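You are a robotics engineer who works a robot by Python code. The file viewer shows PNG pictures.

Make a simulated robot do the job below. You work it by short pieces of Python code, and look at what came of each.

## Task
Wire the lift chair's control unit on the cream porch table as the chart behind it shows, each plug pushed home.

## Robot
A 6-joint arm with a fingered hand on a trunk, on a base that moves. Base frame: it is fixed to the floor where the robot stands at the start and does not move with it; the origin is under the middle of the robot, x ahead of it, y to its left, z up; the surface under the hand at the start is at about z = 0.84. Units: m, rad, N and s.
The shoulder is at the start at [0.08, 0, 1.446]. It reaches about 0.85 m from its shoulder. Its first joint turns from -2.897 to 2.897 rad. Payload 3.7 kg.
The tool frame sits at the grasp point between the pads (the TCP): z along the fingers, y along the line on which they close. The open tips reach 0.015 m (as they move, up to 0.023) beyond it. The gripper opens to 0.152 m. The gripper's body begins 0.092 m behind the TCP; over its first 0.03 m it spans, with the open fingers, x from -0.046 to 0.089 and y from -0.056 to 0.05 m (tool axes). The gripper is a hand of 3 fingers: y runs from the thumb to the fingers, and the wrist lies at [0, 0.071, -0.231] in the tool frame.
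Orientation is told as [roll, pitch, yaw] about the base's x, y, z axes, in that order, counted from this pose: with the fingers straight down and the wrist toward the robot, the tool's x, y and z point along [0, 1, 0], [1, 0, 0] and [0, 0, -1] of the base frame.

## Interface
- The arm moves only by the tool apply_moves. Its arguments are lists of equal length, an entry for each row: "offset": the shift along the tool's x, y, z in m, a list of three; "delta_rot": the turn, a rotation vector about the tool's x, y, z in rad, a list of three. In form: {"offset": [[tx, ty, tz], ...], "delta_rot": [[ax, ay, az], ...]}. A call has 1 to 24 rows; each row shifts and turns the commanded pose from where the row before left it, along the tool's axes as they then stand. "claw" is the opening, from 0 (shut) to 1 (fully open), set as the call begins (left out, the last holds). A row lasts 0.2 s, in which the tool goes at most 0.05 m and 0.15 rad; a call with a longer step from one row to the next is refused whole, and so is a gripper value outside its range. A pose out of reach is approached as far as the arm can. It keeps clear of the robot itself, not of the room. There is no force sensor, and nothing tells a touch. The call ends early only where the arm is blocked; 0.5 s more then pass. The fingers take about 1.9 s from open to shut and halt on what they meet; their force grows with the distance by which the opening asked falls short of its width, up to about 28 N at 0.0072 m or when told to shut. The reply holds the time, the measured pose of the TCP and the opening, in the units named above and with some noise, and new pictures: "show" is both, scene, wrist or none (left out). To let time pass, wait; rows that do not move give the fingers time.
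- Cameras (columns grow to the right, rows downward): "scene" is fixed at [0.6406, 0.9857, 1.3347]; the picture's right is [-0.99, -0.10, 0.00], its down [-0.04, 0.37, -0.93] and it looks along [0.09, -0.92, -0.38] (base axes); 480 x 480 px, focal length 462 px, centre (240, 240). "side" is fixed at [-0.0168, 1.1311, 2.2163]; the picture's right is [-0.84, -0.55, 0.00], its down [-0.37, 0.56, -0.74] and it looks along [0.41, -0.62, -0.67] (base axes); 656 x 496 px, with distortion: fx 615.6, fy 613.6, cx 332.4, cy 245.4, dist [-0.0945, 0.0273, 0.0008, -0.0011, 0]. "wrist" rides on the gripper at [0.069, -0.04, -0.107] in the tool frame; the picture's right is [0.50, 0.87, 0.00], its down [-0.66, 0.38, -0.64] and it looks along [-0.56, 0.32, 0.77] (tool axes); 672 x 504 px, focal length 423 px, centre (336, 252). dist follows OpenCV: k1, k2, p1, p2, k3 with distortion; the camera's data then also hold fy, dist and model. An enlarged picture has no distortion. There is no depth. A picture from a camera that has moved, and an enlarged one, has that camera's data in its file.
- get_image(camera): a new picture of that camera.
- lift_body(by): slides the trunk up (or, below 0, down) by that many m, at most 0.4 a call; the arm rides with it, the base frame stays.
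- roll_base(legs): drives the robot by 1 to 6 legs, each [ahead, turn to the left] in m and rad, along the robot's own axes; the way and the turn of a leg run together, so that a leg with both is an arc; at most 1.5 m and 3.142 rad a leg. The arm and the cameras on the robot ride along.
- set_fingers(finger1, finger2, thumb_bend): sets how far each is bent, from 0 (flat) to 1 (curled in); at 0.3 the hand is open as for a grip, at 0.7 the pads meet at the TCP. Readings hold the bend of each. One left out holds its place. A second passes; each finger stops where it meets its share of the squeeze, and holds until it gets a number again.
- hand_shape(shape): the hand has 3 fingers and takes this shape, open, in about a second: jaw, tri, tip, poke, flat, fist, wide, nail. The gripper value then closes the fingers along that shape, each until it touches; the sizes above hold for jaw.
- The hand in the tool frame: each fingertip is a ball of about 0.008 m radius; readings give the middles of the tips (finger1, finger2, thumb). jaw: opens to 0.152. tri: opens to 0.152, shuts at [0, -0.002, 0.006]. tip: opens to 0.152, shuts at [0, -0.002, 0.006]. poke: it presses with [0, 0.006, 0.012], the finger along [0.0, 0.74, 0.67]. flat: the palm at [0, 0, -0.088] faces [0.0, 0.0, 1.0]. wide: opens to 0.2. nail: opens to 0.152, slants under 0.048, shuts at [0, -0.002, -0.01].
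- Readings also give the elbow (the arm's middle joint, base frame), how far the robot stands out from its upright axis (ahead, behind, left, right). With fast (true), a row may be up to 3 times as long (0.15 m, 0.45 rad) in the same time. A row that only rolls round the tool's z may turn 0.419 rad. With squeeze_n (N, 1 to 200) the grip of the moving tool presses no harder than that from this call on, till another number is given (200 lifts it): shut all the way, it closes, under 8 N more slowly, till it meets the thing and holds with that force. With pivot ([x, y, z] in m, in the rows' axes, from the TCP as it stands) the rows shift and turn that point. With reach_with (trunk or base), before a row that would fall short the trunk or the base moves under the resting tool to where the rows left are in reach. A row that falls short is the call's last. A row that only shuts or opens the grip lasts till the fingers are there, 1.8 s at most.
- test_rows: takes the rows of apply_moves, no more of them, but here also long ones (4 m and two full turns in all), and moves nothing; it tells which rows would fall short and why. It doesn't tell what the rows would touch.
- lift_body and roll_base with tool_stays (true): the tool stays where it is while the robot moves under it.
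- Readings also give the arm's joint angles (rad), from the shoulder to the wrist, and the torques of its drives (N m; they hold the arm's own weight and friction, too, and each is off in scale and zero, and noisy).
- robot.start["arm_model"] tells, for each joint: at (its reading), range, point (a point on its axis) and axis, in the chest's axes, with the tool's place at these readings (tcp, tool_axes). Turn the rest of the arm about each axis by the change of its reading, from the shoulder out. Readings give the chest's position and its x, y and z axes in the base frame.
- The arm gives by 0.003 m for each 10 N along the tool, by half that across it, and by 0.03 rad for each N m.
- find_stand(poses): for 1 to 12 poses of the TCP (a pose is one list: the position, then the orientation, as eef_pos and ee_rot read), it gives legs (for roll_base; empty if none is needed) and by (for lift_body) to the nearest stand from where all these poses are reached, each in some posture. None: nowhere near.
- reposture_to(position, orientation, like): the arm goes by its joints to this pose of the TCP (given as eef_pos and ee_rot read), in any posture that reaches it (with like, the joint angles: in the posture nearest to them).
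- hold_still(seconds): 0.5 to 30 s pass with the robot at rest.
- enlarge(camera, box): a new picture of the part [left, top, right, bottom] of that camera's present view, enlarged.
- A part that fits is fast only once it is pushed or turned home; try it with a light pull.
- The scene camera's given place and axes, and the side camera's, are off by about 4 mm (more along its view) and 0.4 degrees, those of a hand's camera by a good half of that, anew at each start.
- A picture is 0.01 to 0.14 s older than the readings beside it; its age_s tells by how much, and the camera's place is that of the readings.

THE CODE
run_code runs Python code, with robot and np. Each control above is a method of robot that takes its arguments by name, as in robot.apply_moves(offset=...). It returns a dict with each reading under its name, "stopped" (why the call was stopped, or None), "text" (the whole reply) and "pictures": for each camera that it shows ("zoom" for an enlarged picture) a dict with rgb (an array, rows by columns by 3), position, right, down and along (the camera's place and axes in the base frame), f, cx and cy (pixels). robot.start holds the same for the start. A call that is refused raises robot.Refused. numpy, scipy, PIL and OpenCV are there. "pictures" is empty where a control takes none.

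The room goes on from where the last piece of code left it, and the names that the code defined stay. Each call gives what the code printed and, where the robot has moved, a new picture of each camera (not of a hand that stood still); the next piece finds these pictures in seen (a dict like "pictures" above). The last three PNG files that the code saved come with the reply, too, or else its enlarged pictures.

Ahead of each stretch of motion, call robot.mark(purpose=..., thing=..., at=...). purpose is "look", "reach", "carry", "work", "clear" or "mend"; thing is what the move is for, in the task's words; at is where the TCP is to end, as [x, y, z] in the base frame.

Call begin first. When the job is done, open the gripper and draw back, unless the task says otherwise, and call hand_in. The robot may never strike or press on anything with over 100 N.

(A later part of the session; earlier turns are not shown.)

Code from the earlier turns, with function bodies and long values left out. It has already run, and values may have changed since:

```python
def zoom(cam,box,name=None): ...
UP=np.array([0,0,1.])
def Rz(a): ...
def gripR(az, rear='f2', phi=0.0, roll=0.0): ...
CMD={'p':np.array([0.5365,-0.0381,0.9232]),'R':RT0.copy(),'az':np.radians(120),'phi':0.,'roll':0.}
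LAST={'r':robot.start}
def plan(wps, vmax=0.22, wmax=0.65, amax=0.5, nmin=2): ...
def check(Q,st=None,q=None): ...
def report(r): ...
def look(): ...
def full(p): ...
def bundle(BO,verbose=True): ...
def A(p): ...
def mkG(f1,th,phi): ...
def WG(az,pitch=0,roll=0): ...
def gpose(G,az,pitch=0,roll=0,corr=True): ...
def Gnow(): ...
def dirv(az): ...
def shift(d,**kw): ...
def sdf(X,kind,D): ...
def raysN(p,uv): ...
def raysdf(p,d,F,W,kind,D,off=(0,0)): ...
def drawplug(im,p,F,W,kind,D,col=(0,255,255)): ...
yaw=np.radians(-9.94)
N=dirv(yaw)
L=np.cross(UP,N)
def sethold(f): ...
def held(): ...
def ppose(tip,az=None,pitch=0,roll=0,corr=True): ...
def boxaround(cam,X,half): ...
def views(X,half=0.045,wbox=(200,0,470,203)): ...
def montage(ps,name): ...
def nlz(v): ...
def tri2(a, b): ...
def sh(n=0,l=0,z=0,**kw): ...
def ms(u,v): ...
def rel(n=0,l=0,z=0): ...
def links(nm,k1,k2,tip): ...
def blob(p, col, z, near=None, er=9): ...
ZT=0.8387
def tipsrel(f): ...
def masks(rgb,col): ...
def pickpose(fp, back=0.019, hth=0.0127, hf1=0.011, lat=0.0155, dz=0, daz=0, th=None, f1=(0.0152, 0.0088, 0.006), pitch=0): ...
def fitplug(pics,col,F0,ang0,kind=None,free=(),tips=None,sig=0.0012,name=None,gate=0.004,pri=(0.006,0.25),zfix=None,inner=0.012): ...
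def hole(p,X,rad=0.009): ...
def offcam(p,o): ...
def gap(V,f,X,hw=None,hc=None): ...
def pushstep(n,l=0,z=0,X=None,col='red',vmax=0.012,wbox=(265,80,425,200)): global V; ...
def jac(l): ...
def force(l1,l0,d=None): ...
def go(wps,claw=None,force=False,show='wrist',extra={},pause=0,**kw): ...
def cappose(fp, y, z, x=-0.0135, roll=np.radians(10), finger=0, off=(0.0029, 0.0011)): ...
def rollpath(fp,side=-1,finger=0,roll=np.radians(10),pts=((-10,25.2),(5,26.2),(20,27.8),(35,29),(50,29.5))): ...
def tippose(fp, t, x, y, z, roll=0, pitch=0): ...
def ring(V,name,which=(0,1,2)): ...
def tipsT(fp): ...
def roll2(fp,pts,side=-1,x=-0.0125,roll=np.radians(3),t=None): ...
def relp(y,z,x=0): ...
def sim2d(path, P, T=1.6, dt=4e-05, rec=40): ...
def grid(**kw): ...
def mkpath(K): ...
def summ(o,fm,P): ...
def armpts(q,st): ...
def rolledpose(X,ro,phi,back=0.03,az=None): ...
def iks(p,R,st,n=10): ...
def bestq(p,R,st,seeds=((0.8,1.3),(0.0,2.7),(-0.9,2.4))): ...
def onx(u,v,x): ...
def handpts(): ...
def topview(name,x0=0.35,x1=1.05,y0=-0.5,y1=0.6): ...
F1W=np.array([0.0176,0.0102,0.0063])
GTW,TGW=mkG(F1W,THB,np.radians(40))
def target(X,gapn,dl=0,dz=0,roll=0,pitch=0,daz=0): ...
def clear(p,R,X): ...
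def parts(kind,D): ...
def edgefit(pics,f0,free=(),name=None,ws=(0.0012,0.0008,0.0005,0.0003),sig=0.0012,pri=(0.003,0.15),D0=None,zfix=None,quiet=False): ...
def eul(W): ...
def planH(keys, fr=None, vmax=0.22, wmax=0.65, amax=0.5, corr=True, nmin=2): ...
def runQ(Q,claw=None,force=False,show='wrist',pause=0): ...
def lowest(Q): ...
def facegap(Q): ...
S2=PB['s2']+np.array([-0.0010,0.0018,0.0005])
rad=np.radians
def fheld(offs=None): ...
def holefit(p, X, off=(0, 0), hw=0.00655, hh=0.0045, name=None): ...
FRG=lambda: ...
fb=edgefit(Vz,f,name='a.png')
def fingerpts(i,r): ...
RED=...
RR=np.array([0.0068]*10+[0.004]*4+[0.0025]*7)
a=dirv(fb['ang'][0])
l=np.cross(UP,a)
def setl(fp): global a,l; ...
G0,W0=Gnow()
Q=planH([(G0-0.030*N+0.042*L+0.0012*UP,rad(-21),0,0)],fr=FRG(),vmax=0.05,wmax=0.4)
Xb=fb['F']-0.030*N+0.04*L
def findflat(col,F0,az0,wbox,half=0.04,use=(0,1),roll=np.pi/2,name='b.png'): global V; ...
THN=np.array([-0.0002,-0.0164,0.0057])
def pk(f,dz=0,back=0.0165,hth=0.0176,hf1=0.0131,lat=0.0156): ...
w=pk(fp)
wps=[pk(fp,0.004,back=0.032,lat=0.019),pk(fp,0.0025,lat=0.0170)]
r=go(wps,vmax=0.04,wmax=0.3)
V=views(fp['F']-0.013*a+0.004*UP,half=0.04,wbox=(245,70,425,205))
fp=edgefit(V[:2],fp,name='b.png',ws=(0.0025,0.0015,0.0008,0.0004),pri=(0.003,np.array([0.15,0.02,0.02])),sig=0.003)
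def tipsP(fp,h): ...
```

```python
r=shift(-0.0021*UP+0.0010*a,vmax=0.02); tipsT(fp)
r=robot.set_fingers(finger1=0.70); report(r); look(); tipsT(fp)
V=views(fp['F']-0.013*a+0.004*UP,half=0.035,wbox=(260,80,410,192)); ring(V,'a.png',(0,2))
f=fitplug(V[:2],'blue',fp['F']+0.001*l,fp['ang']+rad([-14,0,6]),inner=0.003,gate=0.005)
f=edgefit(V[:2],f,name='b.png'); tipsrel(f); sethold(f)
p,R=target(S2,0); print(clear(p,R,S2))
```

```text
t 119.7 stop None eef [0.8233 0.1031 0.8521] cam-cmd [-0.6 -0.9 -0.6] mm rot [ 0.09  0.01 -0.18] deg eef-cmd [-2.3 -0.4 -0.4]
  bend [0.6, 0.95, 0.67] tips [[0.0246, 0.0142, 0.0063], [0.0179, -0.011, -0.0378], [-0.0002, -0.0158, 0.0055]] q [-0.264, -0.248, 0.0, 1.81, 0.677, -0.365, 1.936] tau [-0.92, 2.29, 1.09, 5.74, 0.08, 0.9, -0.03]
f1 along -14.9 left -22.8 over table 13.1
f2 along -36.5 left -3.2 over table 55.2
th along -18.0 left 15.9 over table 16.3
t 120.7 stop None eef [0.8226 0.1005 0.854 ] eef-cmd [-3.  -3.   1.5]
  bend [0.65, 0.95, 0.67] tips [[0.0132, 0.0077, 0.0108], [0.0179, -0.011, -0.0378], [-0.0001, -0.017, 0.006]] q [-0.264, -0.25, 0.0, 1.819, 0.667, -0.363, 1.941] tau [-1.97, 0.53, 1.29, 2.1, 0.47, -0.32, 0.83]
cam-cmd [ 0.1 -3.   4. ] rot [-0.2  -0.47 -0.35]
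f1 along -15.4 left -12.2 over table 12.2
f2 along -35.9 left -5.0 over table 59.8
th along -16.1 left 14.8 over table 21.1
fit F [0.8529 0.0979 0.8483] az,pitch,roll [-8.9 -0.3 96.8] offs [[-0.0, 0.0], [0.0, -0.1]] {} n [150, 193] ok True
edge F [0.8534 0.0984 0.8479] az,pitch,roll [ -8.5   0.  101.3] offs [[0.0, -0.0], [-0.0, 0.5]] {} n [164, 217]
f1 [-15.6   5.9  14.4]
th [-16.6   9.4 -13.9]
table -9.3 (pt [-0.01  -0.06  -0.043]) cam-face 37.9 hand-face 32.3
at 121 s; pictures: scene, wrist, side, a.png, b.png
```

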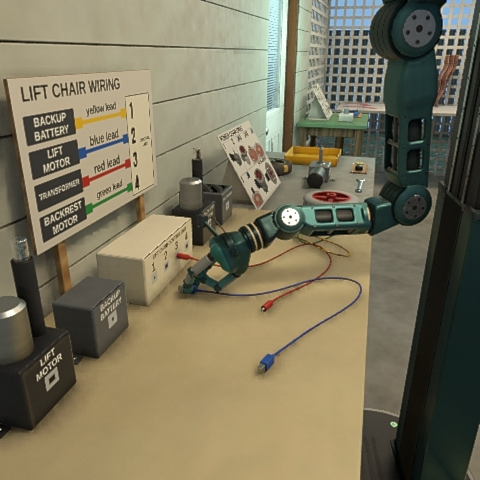

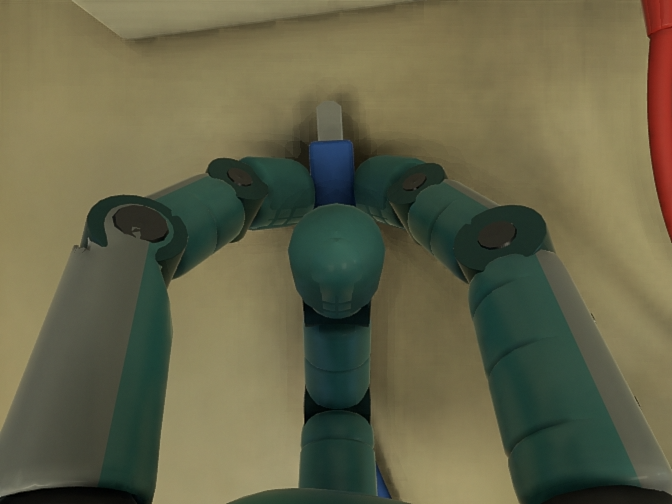

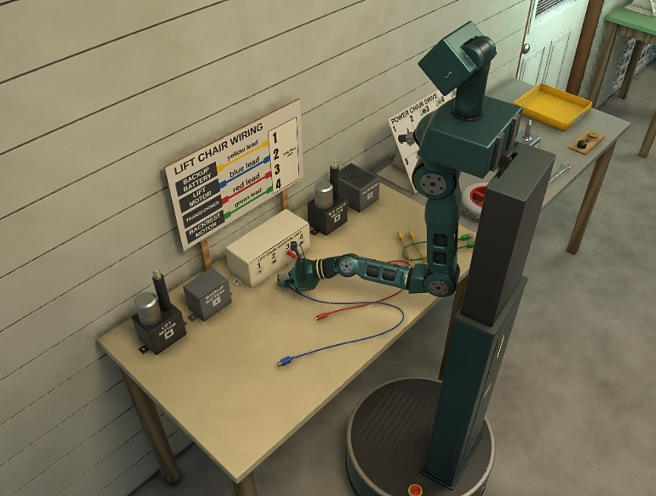

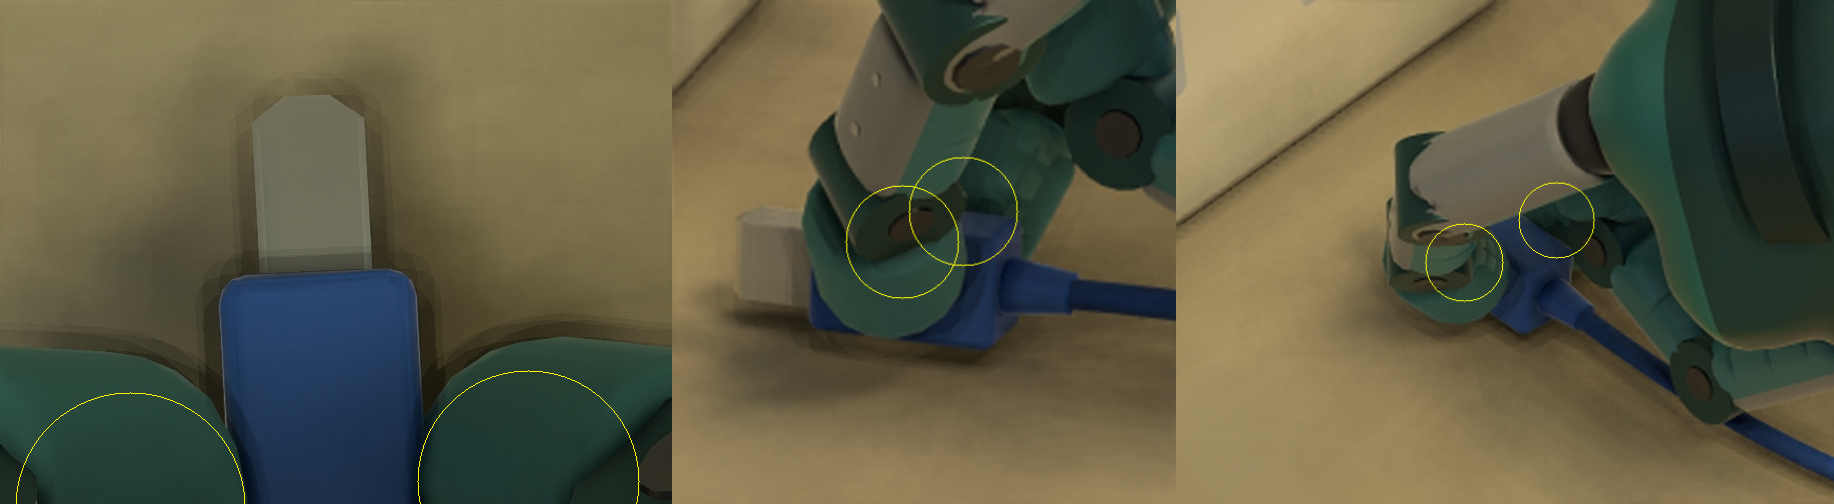

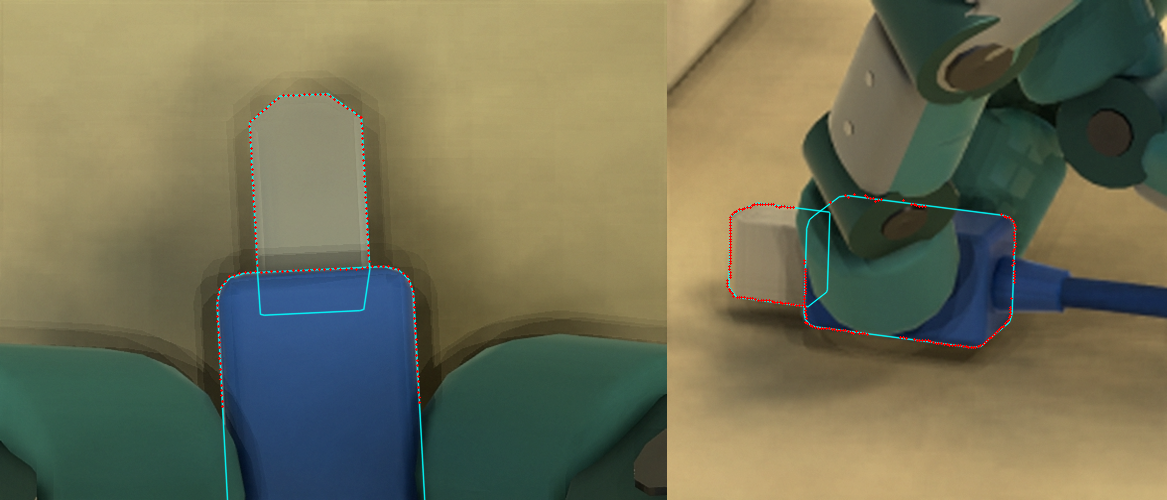

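```python
robot.mark(purpose='carry',thing='blue lead plug',at=list(CMD['p']+0.02*UP))
r=shift(0.022*UP,vmax=0.025)
F_,an=held(); V=views(F_-0.013*a+0.004*UP,half=0.035,wbox=(260,80,410,192)); ring(V,'a.png',(0,2))
f=fitplug(V[:2],'blue',F_,an+rad([-10,0,-5]),inner=0.003,gate=0.005)
f=edgefit(V[:2],f,name='b.png'); tipsrel(f); sethold(f)
p,R=target(S2,0); print(clear(p,R,S2))
```

```text
t 122.2 stop None eef [0.8222 0.1036 0.8751] cam-cmd [ 0.5 -1.5  1.4] mm rot [ 0.02 -0.01 -0.1 ] deg eef-cmd [-3.4  0.1  0.6]
  bend [0.65, 0.95, 0.67] tips [[0.0108, 0.0068, 0.0119], [0.0179, -0.011, -0.0378], [-0.0001, -0.017, 0.006]] q [-0.265, -0.253, 0.0, 1.901, 0.56, -0.433, 2.061] tau [-0.89, 2.22, 1.06, 6.19, -0.04, 0.78, 0.0]
fit F [0.8544 0.101  0.8666] az,pitch,roll [-8.4  2.4 97.1] offs [[-0.0, -0.0], [0.3, 0.1]] {} n [141, 147] ok True
edge F [0.8546 0.1026 0.8667] az,pitch,roll [ -5.9   2.3 111.8] offs [[-0.0, 0.0], [-0.1, -0.3]] {} n [158, 210]
f1 [-17.2   7.9  12.8]
th [-16.2   8.5 -14. ]
table -26.0 (pt [-0.024 -0.043 -0.12 ]) cam-face 31.7 hand-face 28.6
at 122 s; pictures: scene, wrist, side, a.png, b.png
```

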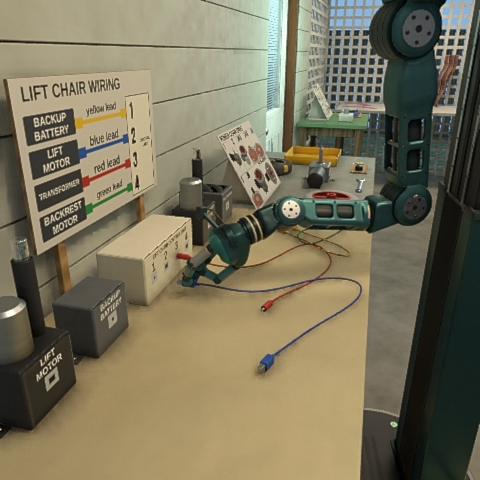

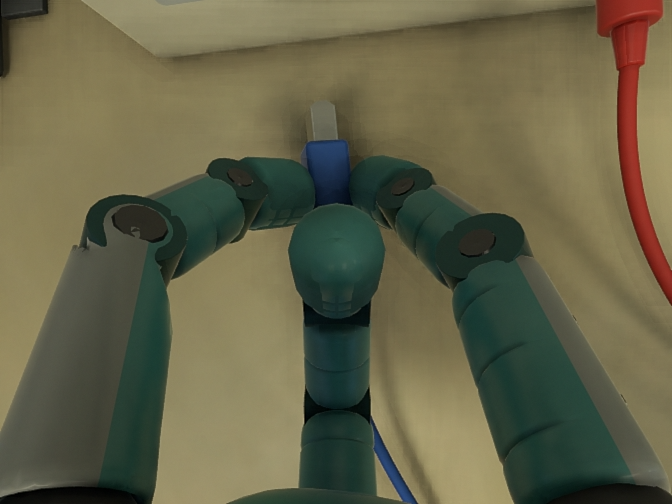

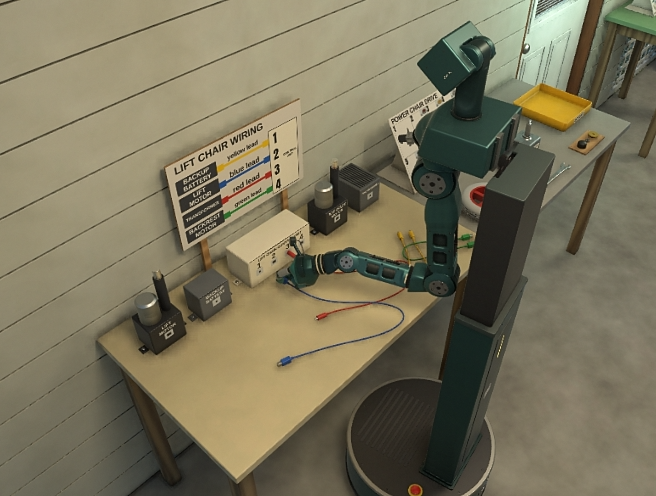

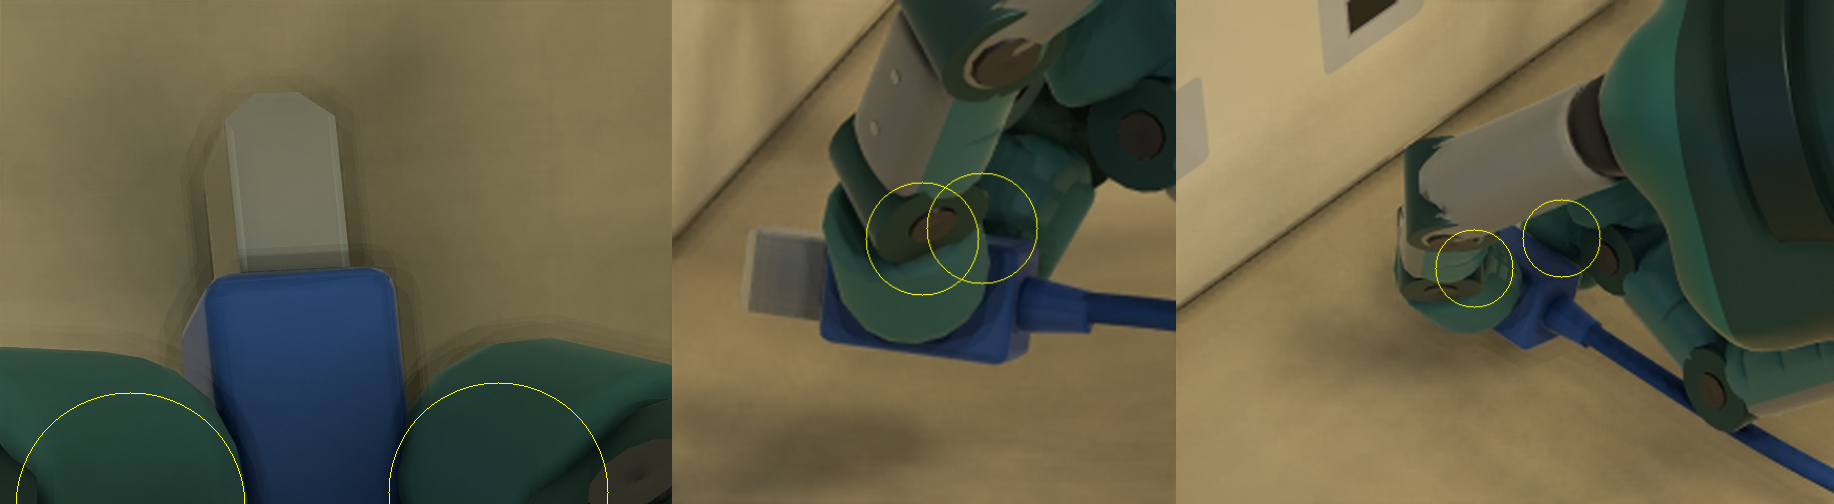

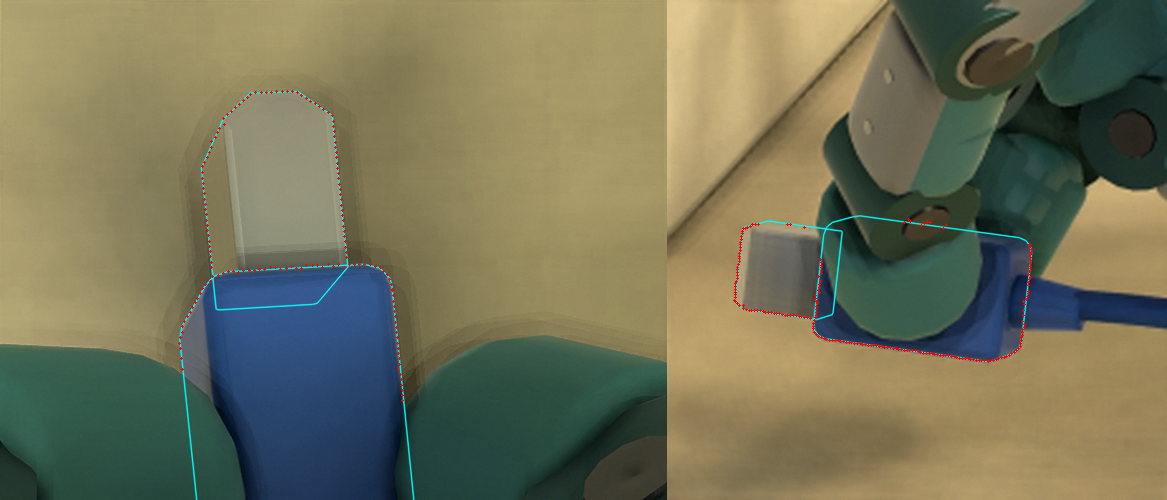

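```python
robot.mark(purpose='mend',thing='blue lead plug',at=list(CMD['p']-0.017*UP))
r=shift(-0.0168*UP,vmax=0.04)
r=robot.set_fingers(finger1=0.60); report(r); look()
fp=findflat('blue',f['F'],f['ang'][0],(245,70,425,205)); setl(fp); tipsP(fp,0.0085); tipsT(fp)
```

```text
t 123.3 stop None eef [0.8216 0.1065 0.8583] cam-cmd [-2.2 -0.6 -0.2] mm rot [ 0.05  0.09 -0.16] deg eef-cmd [-4.   3.   0.6]
  bend [0.65, 0.95, 0.67] tips [[0.0108, 0.0068, 0.0119], [0.0179, -0.011, -0.0378], [-0.0001, -0.017, 0.006]] q [-0.269, -0.25, 0.0, 1.834, 0.634, -0.379, 1.983] tau [-0.87, 3.45, 1.13, 5.77, -0.14, 0.91, 0.09]
t 124.1 stop None eef [0.8219 0.1067 0.8586] eef-cmd [-3.7  3.2  0.9]
  bend [0.6, 0.95, 0.35] tips [[0.0221, 0.013, 0.0099], [0.0179, -0.011, -0.0378], [-0.0001, -0.017, 0.006]] q [-0.269, -0.25, 0.0, 1.836, 0.634, -0.379, 1.983] tau [-0.43, 2.92, 1.33, 6.03, 0.0, 0.77, -0.06]
cam-cmd [-2.  -0.4  0.1] rot [ 0.06  0.06 -0.15]
fit F [0.8527 0.1016 0.8471] az,pitch,roll [-1.2 -0.1 90.2] offs [[-0.0, -0.0], [2.0, -0.2]] {} n [133, 156] ok True
edge F [0.8528 0.1016 0.8465] az,pitch,roll [-1.4 -0.3 90.3] offs [[-0.0, -0.0], [2.1, 0.7]] {} n [199, 257]
f1 along -17.4 left -23.7 over table (by plug) 16.4
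th along -16.6 left 13.2 over table (by plug) 23.1
f1 along -17.4 left -23.7 over table 15.6
f2 along -38.1 left -4.5 over table 61.1
th along -16.6 left 13.2 over table 22.3
at 124 s; pictures: scene, wrist, side, b.png
```

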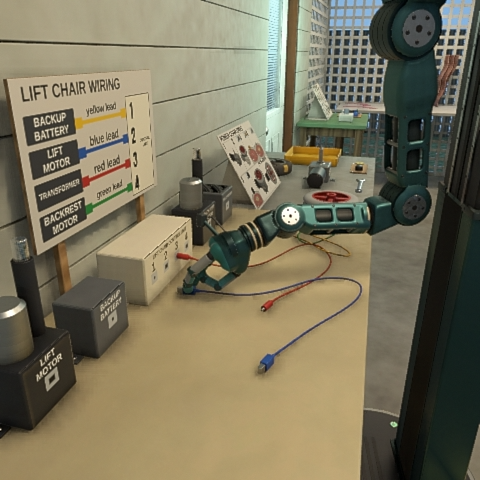

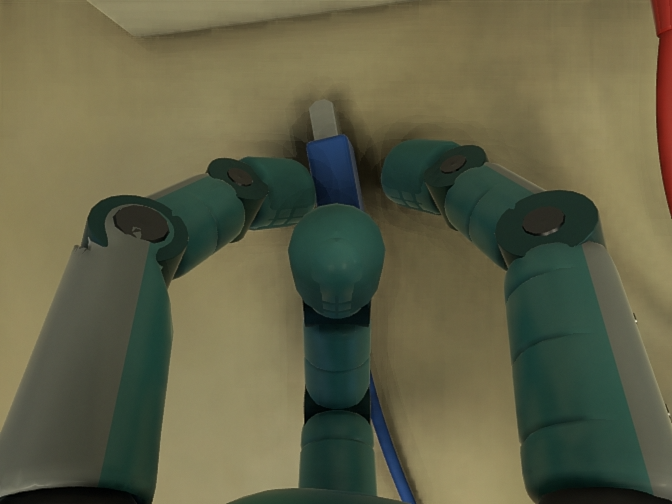

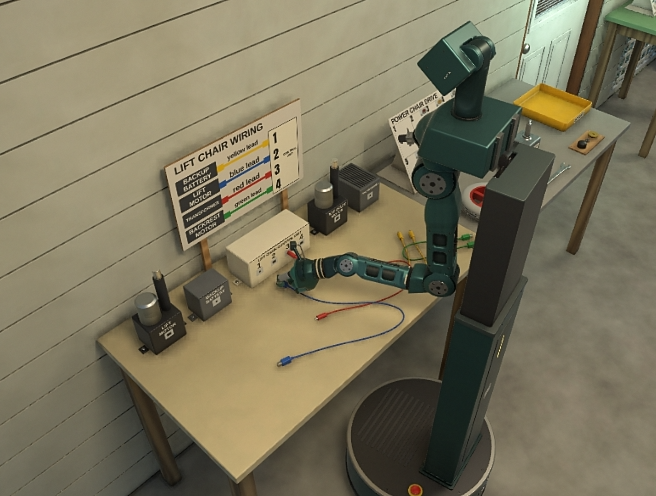

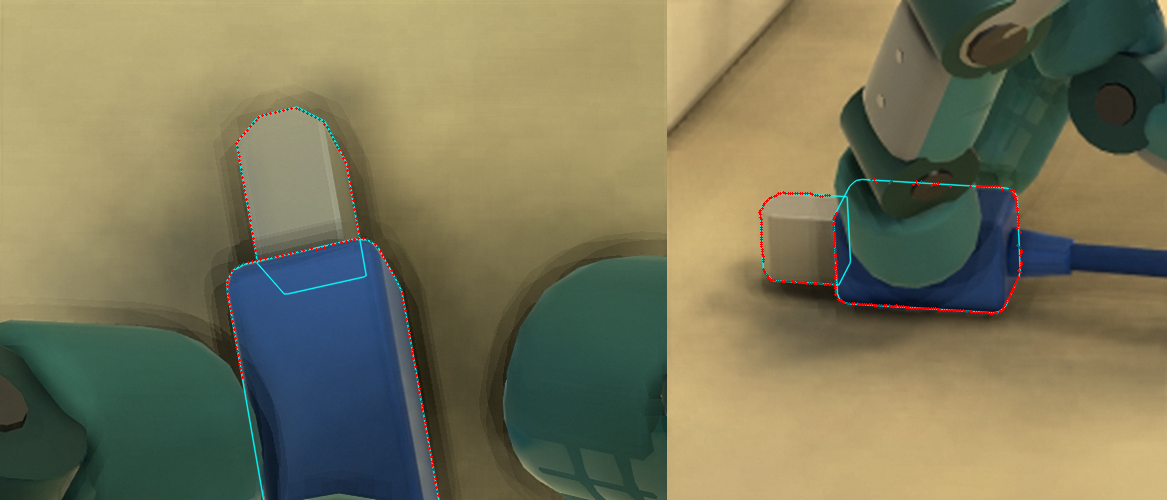

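```python
THN=np.array([-0.0002,-0.0168,0.0058])
dzp=fp['F'][2]-(ZT+0.0085)
w=pickpose(fp,back=0.0165,hth=0.0198,hf1=0.0137,lat=0.0158,dz=0.002+dzp*0.5,f1=F1W,th=THN); print(w[0]-CMD['p'],np.degrees(w[1:]))
robot.mark(purpose='reach',thing='blue lead plug',at=list(w[0]))
r=go([w],vmax=0.02,wmax=0.2)
V=views(fp['F']-0.013*a+0.004*UP,half=0.04,wbox=(245,70,425,205))
fp=edgefit(V[:2],fp,name='b.png',ws=(0.0025,0.0015,0.0008,0.0004),pri=(0.003,np.array([0.15,0.02,0.02])),sig=0.003); setl(fp); tipsP(fp,0.0085); tipsT(fp)
```

```text
[ 0.0019  0.0014 -0.0015] [-4.7893 39.3877 12.3027]
t 125.3 stop None eef [0.8245 0.1061 0.8559] cam-cmd [-1.2 -0.2  0.6] mm rot [-0.15 -0.09  0.01] deg eef-cmd [-3.   1.2 -0.3]
  bend [0.6, 0.95, 0.67] tips [[0.0224, 0.0137, 0.007], [0.0179, -0.011, -0.0378], [-0.0001, -0.017, 0.006]] q [-0.14, -0.239, 0.0, 1.805, 1.056, -0.548, 1.557] tau [0.08, 3.47, 1.26, 6.12, 0.35, 0.36, -0.03]
edge F [0.8542 0.1017 0.8469] az,pitch,roll [-1.5 -0.2 90. ] offs [[0.0, -0.0], [0.7, 0.3]] {} n [223, 253]
f1 along -15.1 left -21.6 over table (by plug) 16.0
th along -16.8 left 16.0 over table (by plug) 22.2
f1 along -15.1 left -21.6 over table 15.8
f2 along -36.2 left -5.6 over table 59.8
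th along -16.8 left 16.0 over table 21.9
at 125 s; pictures: scene, wrist, side, b.png
```

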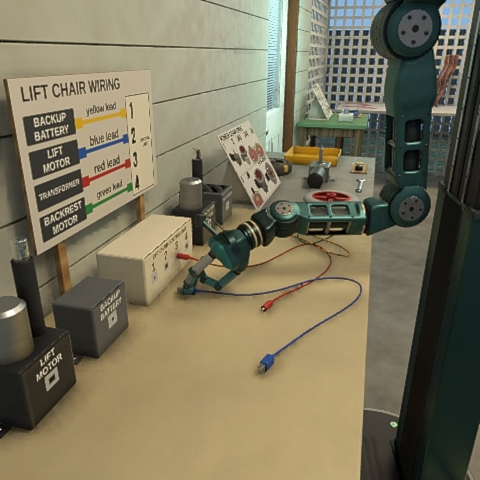

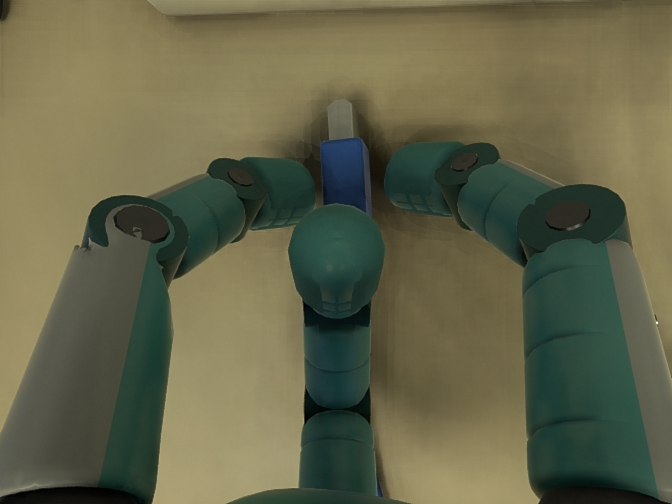

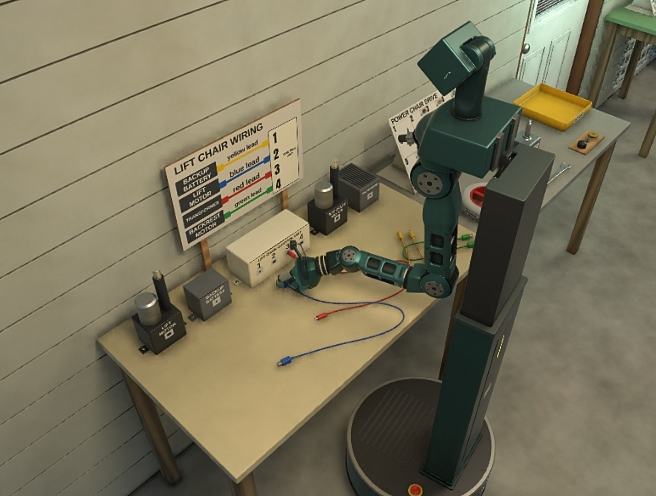

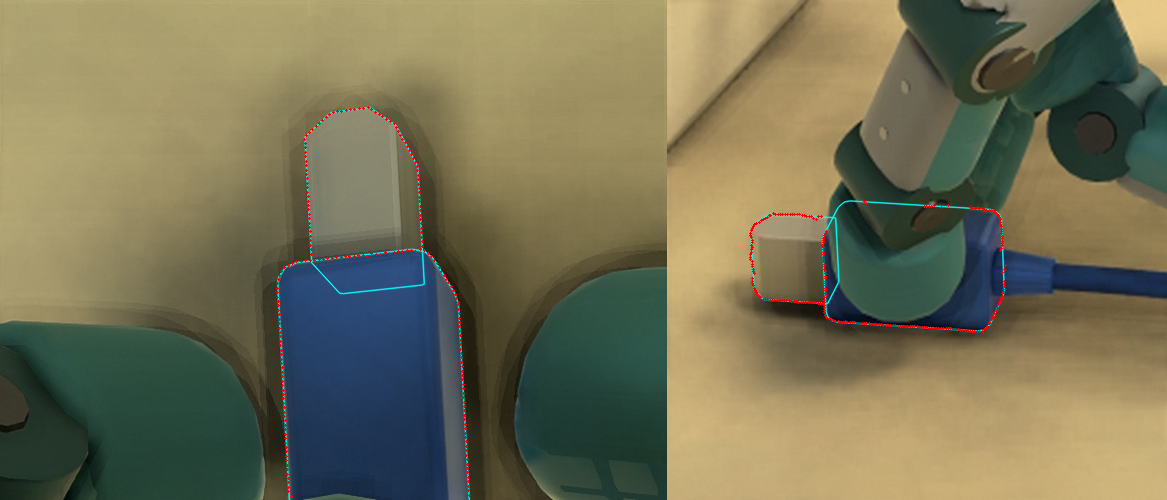

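```python
r=shift(-0.0021*UP-0.0005*l,vmax=0.02)
V=views(fp['F']-0.013*a+0.004*UP,half=0.04,wbox=(245,70,425,205))
fp=edgefit(V[:2],fp,ws=(0.0025,0.0015,0.0008,0.0004),pri=(0.003,np.array([0.15,0.02,0.02])),sig=0.003); setl(fp); tipsP(fp,0.0085); tipsT(fp)
X=LAST['p']+LAST['R']@np.array(LAST['r']['fingertips'][0]); h1=X[2]-fp['F'][2]+0.0085
if 0.0131<h1<0.0146:
    r=robot.set_fingers(finger1=0.70); report(r); look(); tipsT(fp)
    V=views(fp['F']-0.013*a+0.004*UP,half=0.035,wbox=(260,80,410,192)); ring(V,'a.png',(0,2))
    f=fitplug(V[:2],'blue',fp['F']+0.001*l,fp['ang']+rad([-14,0,6]),inner=0.003,gate=0.005)
    f=edgefit(V[:2],f,name='b.png'); tipsrel(f); sethold(f)
    p,R=target(S2,0); print(clear(p,R,S2))
```

```text
t 125.9 stop None eef [0.8238 0.1044 0.8534] cam-cmd [-0.1 -0.1  0.8] mm rot [-0.06  0.06  0.07] deg eef-cmd [-3.7 -0.  -0.7]
  bend [0.6, 0.95, 0.67] tips [[0.0224, 0.0137, 0.007], [0.0179, -0.011, -0.0378], [-0.0001, -0.017, 0.006]] q [-0.138, -0.237, 0.0, 1.798, 1.066, -0.546, 1.545] tau [-1.0, 3.3, 0.79, 6.24, 0.3, 0.5, -0.04]
edge F [0.8553 0.1021 0.8469] az,pitch,roll [-1.4 -0.1 90. ] offs [[0.0, -0.0], [-0.5, 0.5]] {} n [224, 247]
f1 along -15.2 left -22.3 over table (by plug) 14.2
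th along -16.9 left 15.3 over table (by plug) 20.4
f1 along -15.2 left -22.3 over table 13.8
f2 along -36.2 left -6.4 over table 57.9
th along -16.9 left 15.3 over table 20.0
t 127.2 stop None eef [0.8252 0.1037 0.856 ] eef-cmd [-2.3 -0.7  1.9]
  bend [0.67, 0.95, 0.35] tips [[0.0089, 0.0044, 0.0091], [0.0179, -0.011, -0.0378], [0.0006, -0.0204, 0.0073]] q [-0.136, -0.237, 0.0, 1.801, 1.066, -0.546, 1.543] tau [-1.18, 1.33, 1.21, 4.34, 0.22, 0.04, 0.34]
cam-cmd [-1.4 -1.2  1.8] rot [-0.25 -0.22 -0.06]
f1 along -19.7 left -7.4 over table 12.0
f2 along -37.7 left -7.3 over table 58.9
th along -15.4 left 16.4 over table 22.0
fit F [0.8536 0.1037 0.8482] az,pitch,roll [-13.4   0.4 103.1] offs [[-0.0, -0.0], [1.3, 0.2]] {} n [150, 150] ok True
edge F [0.854  0.1038 0.8473] az,pitch,roll [-14.4   0.1 102.8] offs [[0.0, -0.0], [1.0, 1.2]] {} n [164, 214]
f1 [-15.8   6.2  11.9]
th [-16.9  10.6 -13.9]
table -0.7 (pt [-0.01  -0.06  -0.043]) cam-face 28.0 hand-face 38.2
at 127 s; pictures: scene, wrist, side, a.png, b.png
```

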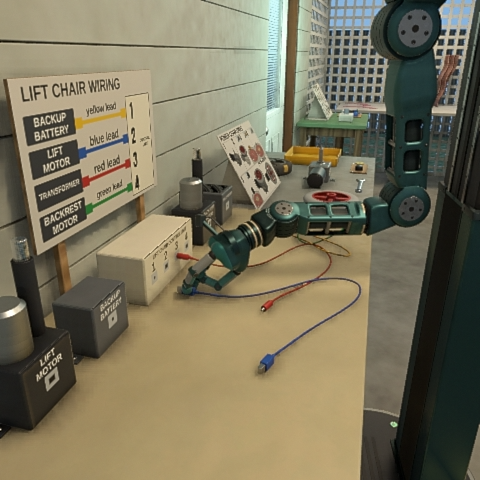

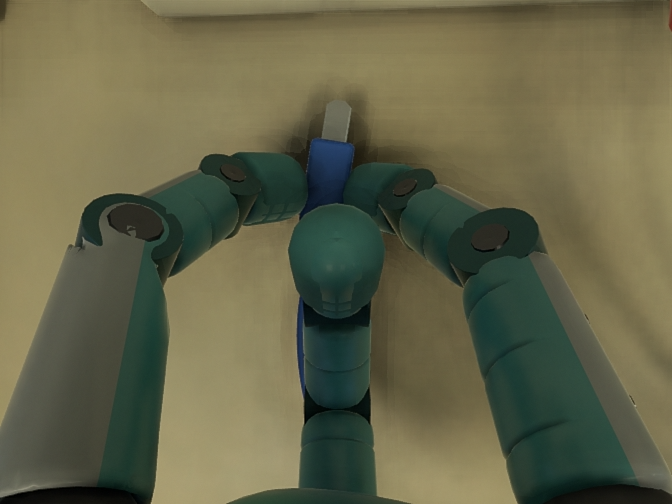

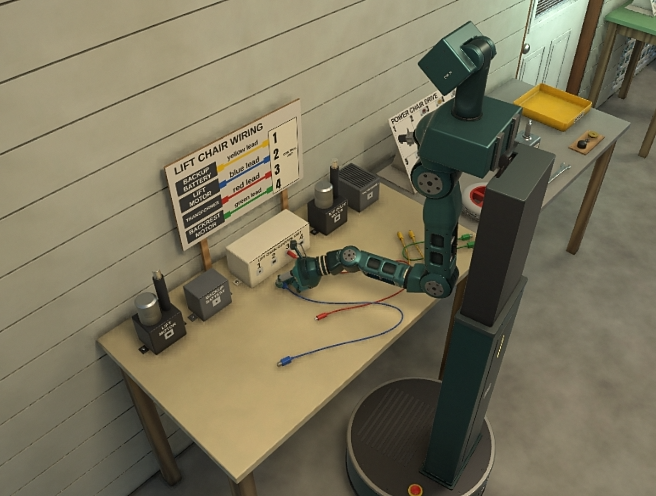

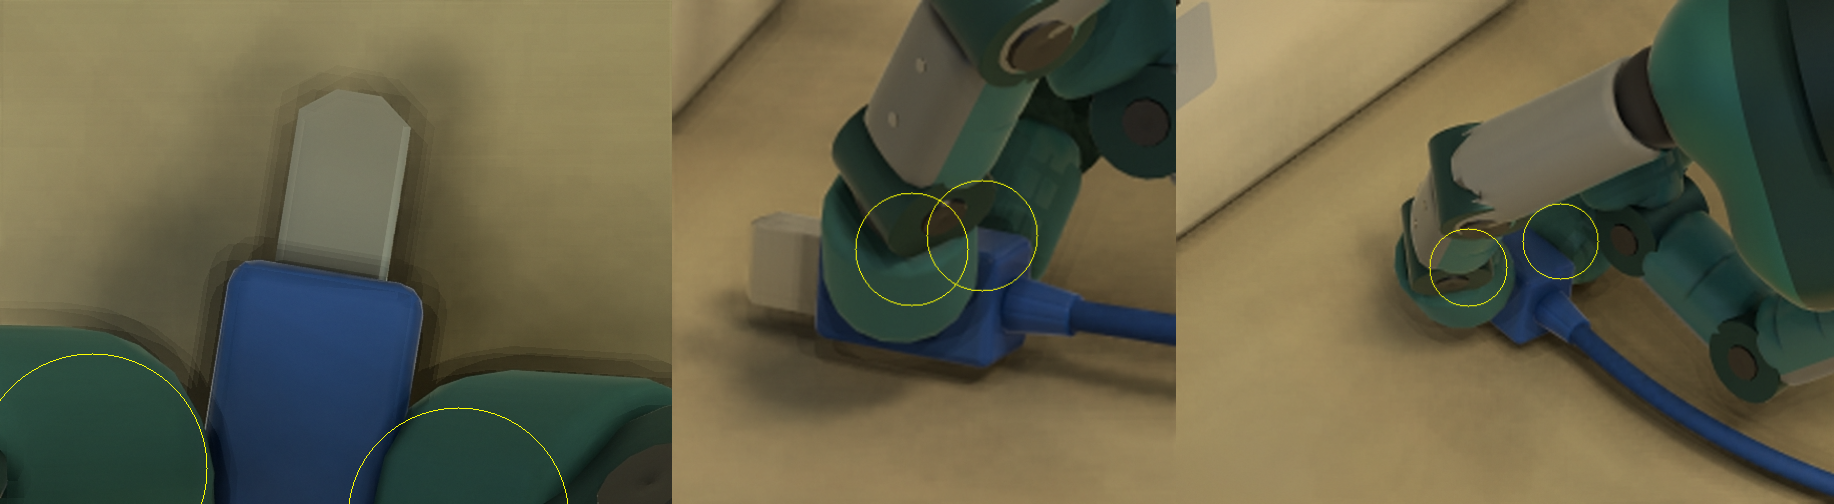

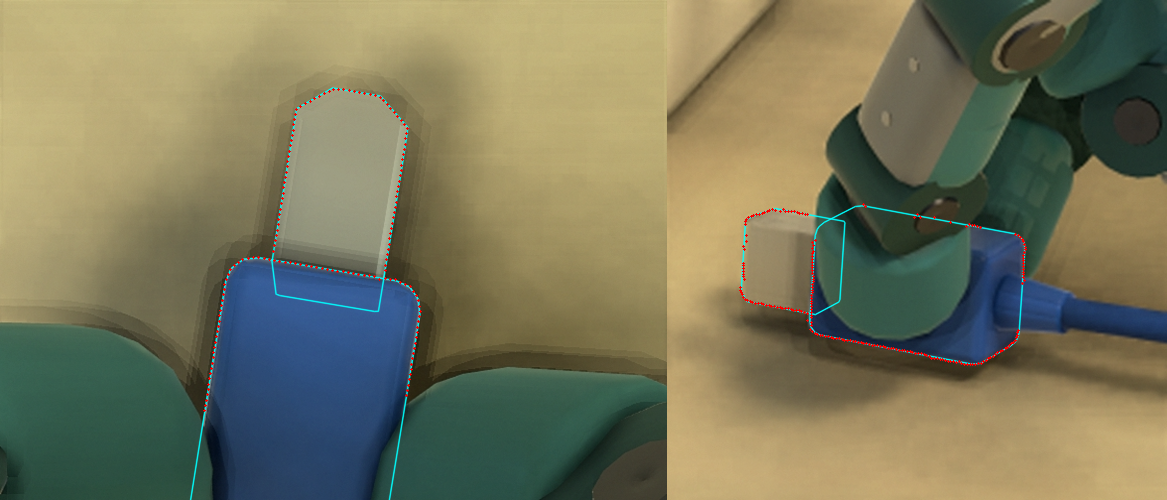

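```python
r=robot.set_fingers(finger1=0.73); report(r); look(); tipsT(fp)
V=views(fp['F']-0.013*a+0.004*UP,half=0.035,wbox=(260,80,410,192)); ring(V,'a.png',(0,2))
f=fitplug(V[:2],'blue',f['F'],f['ang'],inner=0.003,gate=0.005)
f=edgefit(V[:2],f,name='b.png'); tipsrel(f); sethold(f)
p,R=target(S2,0); print(clear(p,R,S2))
```

```text
t 128.1 stop None eef [0.8249 0.1047 0.8544] eef-cmd [-2.6  0.3  0.3]
  bend [0.68, 0.95, 0.35] tips [[0.0099, 0.0066, 0.0067], [0.0179, -0.011, -0.0378], [0.0005, -0.0192, 0.0064]] q [-0.138, -0.237, 0.0, 1.796, 1.07, -0.546, 1.541] tau [-0.03, 2.17, 1.09, 4.23, 0.21, 0.25, 0.07]
cam-cmd [-1.1  0.4  0.9] rot [-0.04 -0.11  0.04]
f1 along -21.3 left -8.4 over table 12.2
f2 along -37.4 left -5.9 over table 57.9
th along -16.3 left 17.1 over table 21.2
fit F [0.8531 0.1043 0.8483] az,pitch,roll [-14.2   0.  101.2] offs [[-0.0, -0.0], [0.6, 0.2]] {} n [151, 135] ok True
edge F [0.8533 0.1041 0.8475] az,pitch,roll [-15.1  -0.   99. ] offs [[0.0, -0.0], [0.7, 1.0]] {} n [163, 226]
f1 [-16.2   5.7  13.9]
th [-17.4  10.4 -13.1]
table 2.5 (pt [-0.01 -0.06 -0.04]) cam-face 26.8 hand-face 38.0
at 128 s; pictures: scene, wrist, side, a.png, b.png
```

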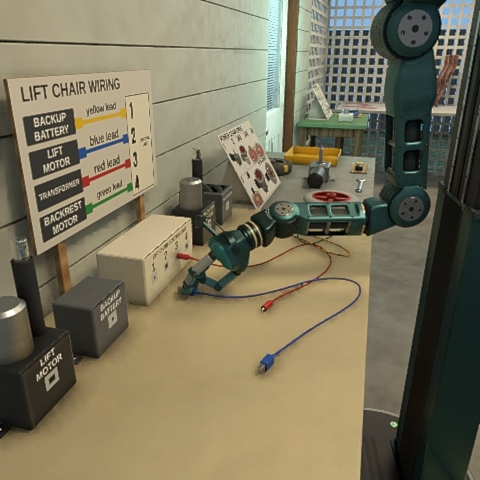

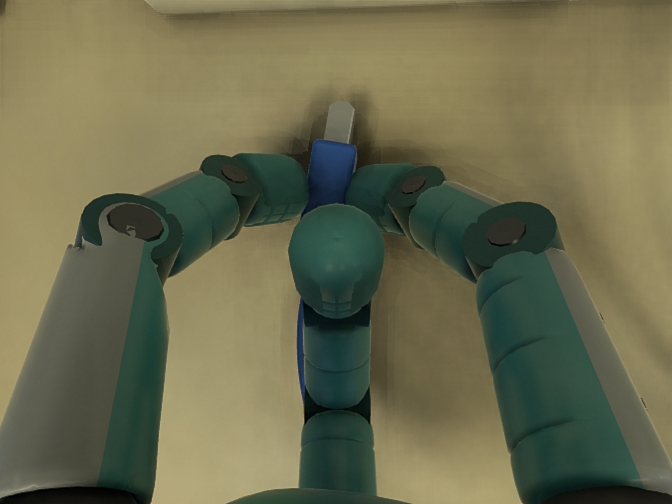

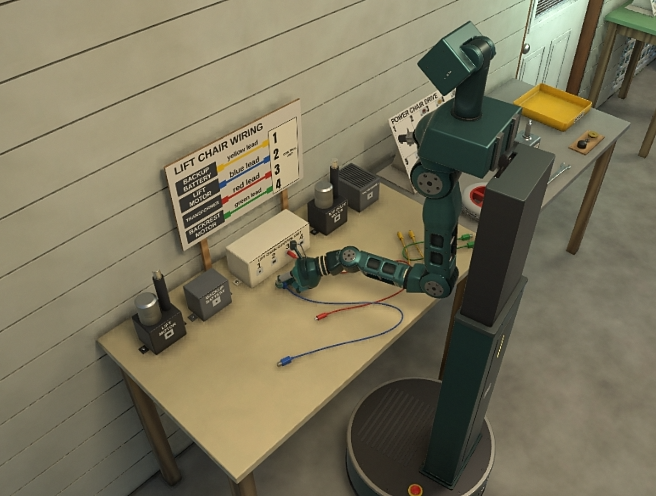

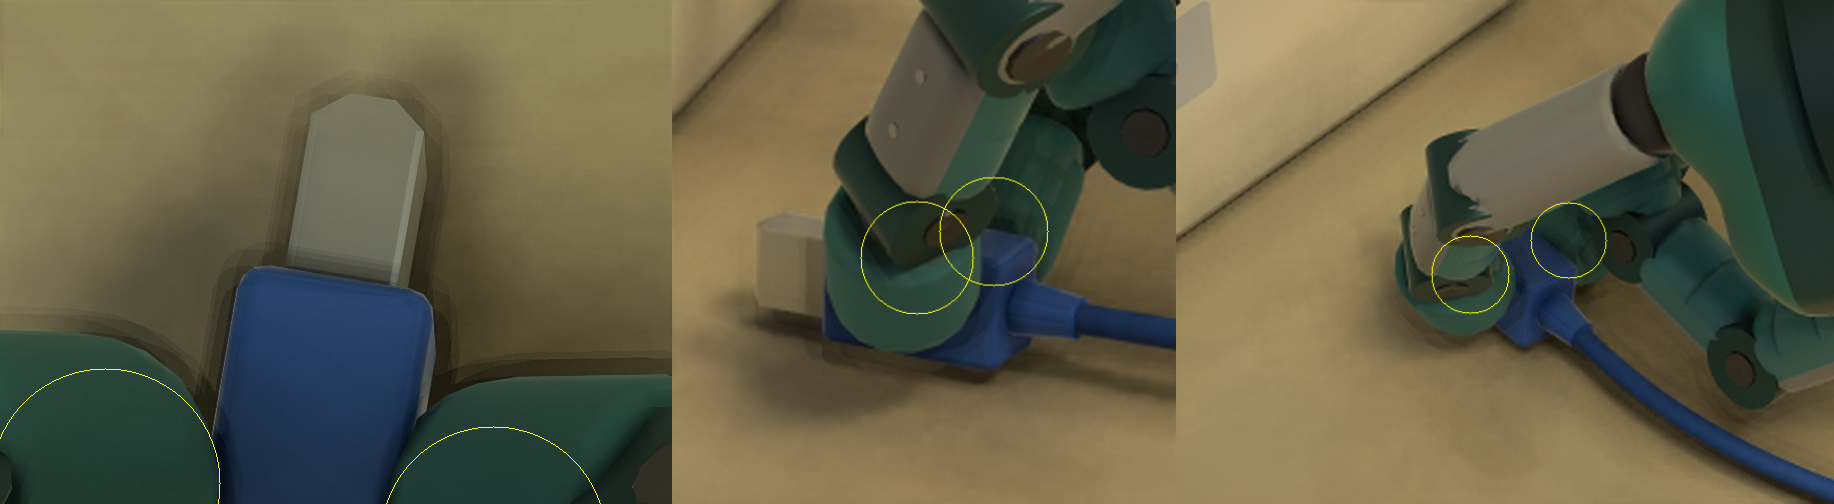

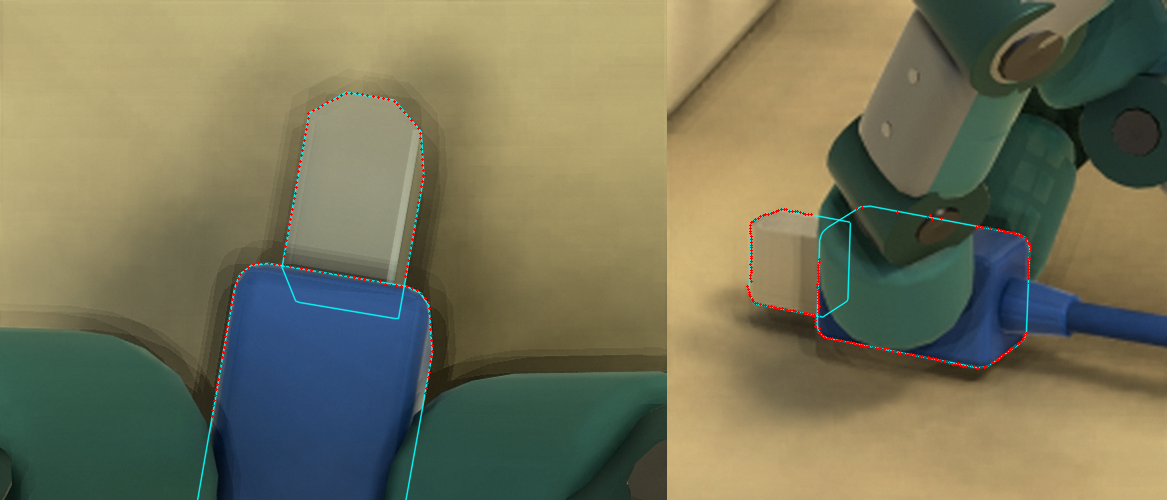

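```python
F_,an=held(); T_=f['tip']
keys=[(T_+0.035*UP-0.003*N,an[0]+rad(1),0,an[2]-rad(14)),(S2-0.026*N+0.012*L+0.022*UP,yaw,0,rad(35)),(S2-0.014*N+0.010*UP,yaw,0,rad(2))]
Q=planH(keys,vmax=0.12,wmax=0.65); print(check(Q)); print((lowest(Q)*1000).round(),(facegap(Q)*1000).round())
def redgap(Q):
    out=[]
    for k in Q:
        R=gripR(k[3],'f2',k[4],k[5]); P_=k[:3]+np.vstack([fingerpts(0,0.01),fingerpts(2,0.02)])@R.T
        out.append((np.linalg.norm(P_[:,None]-RED[None],axis=2)-0.0105-RR).min())
    return (np.array(out)*1000).round()
print(redgap(Q))
assert lowest(Q).min()>0.009 and facegap(Q).min()>0.02 and check(Q)['jump']<0.45
robot.mark(purpose='carry',thing='blue lead plug to socket 2',at=list(Q[-1][:3]))
r=runQ(Q)
V=views(S2-0.015*N,half=0.035,wbox=(275,45,415,150)); montage(V,'a.png')
Vz=[zoom('wrist',(275,90,395,180)),V[1],V[2]]
g=edgefit(Vz[:2],fheld(),name='b.png',ws=(0.002,0.0012,0.0006,0.0003)); tipsrel(g)
print('socket - tip',nlz(S2-g['tip']))
```

```text
{'n': 15, 'margin': 0.538, 'err': 0.0, 'jump': 0.33, 'q': array([-0.74,  0.3 ,  1.23, -0.78, -1.44,  2.14])}
[64. 80. 86. 87. 86. 84. 80. 75. 69. 61. 52. 42. 31. 19. 14.] [67. 66. 65. 63. 61. 59. 57. 56. 54. 52. 50. 47. 45. 42. 41.]
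[31. 46. 55. 61. 63. 64. 65. 66. 66. 66. 65. 63. 60. 56. 54.]
t 131.7 stop None eef [0.843  0.0888 0.9022] cam-cmd [-0.   0.8 -0.4] mm rot [ 0.05 -0.01  0.  ] deg eef-cmd [-3.7 -0.  -0.6]
  bend [0.68, 0.95, 0.35] tips [[0.0106, 0.0054, 0.0061], [0.0179, -0.011, -0.0378], [0.0005, -0.0192, 0.0064]] q [-0.754, 0.297, 0.0, 1.229, -0.775, -1.445, 2.15] tau [-0.24, 9.47, 1.06, 5.36, -0.82, 0.07, -0.03]
edge F [0.8709 0.0771 0.8973] az,pitch,roll [-8.4  1.1  3.4] offs [[-0.0, -0.0], [1.0, -1.4]] {} n [162, 144]
f1 [-15.1   7.7  13.1]
th [-17.1  10.6 -13.3]
socket - tip [13.2409 -0.9172 -9.1464]
at 132 s; pictures: scene, wrist, side, a.png, b.png
```

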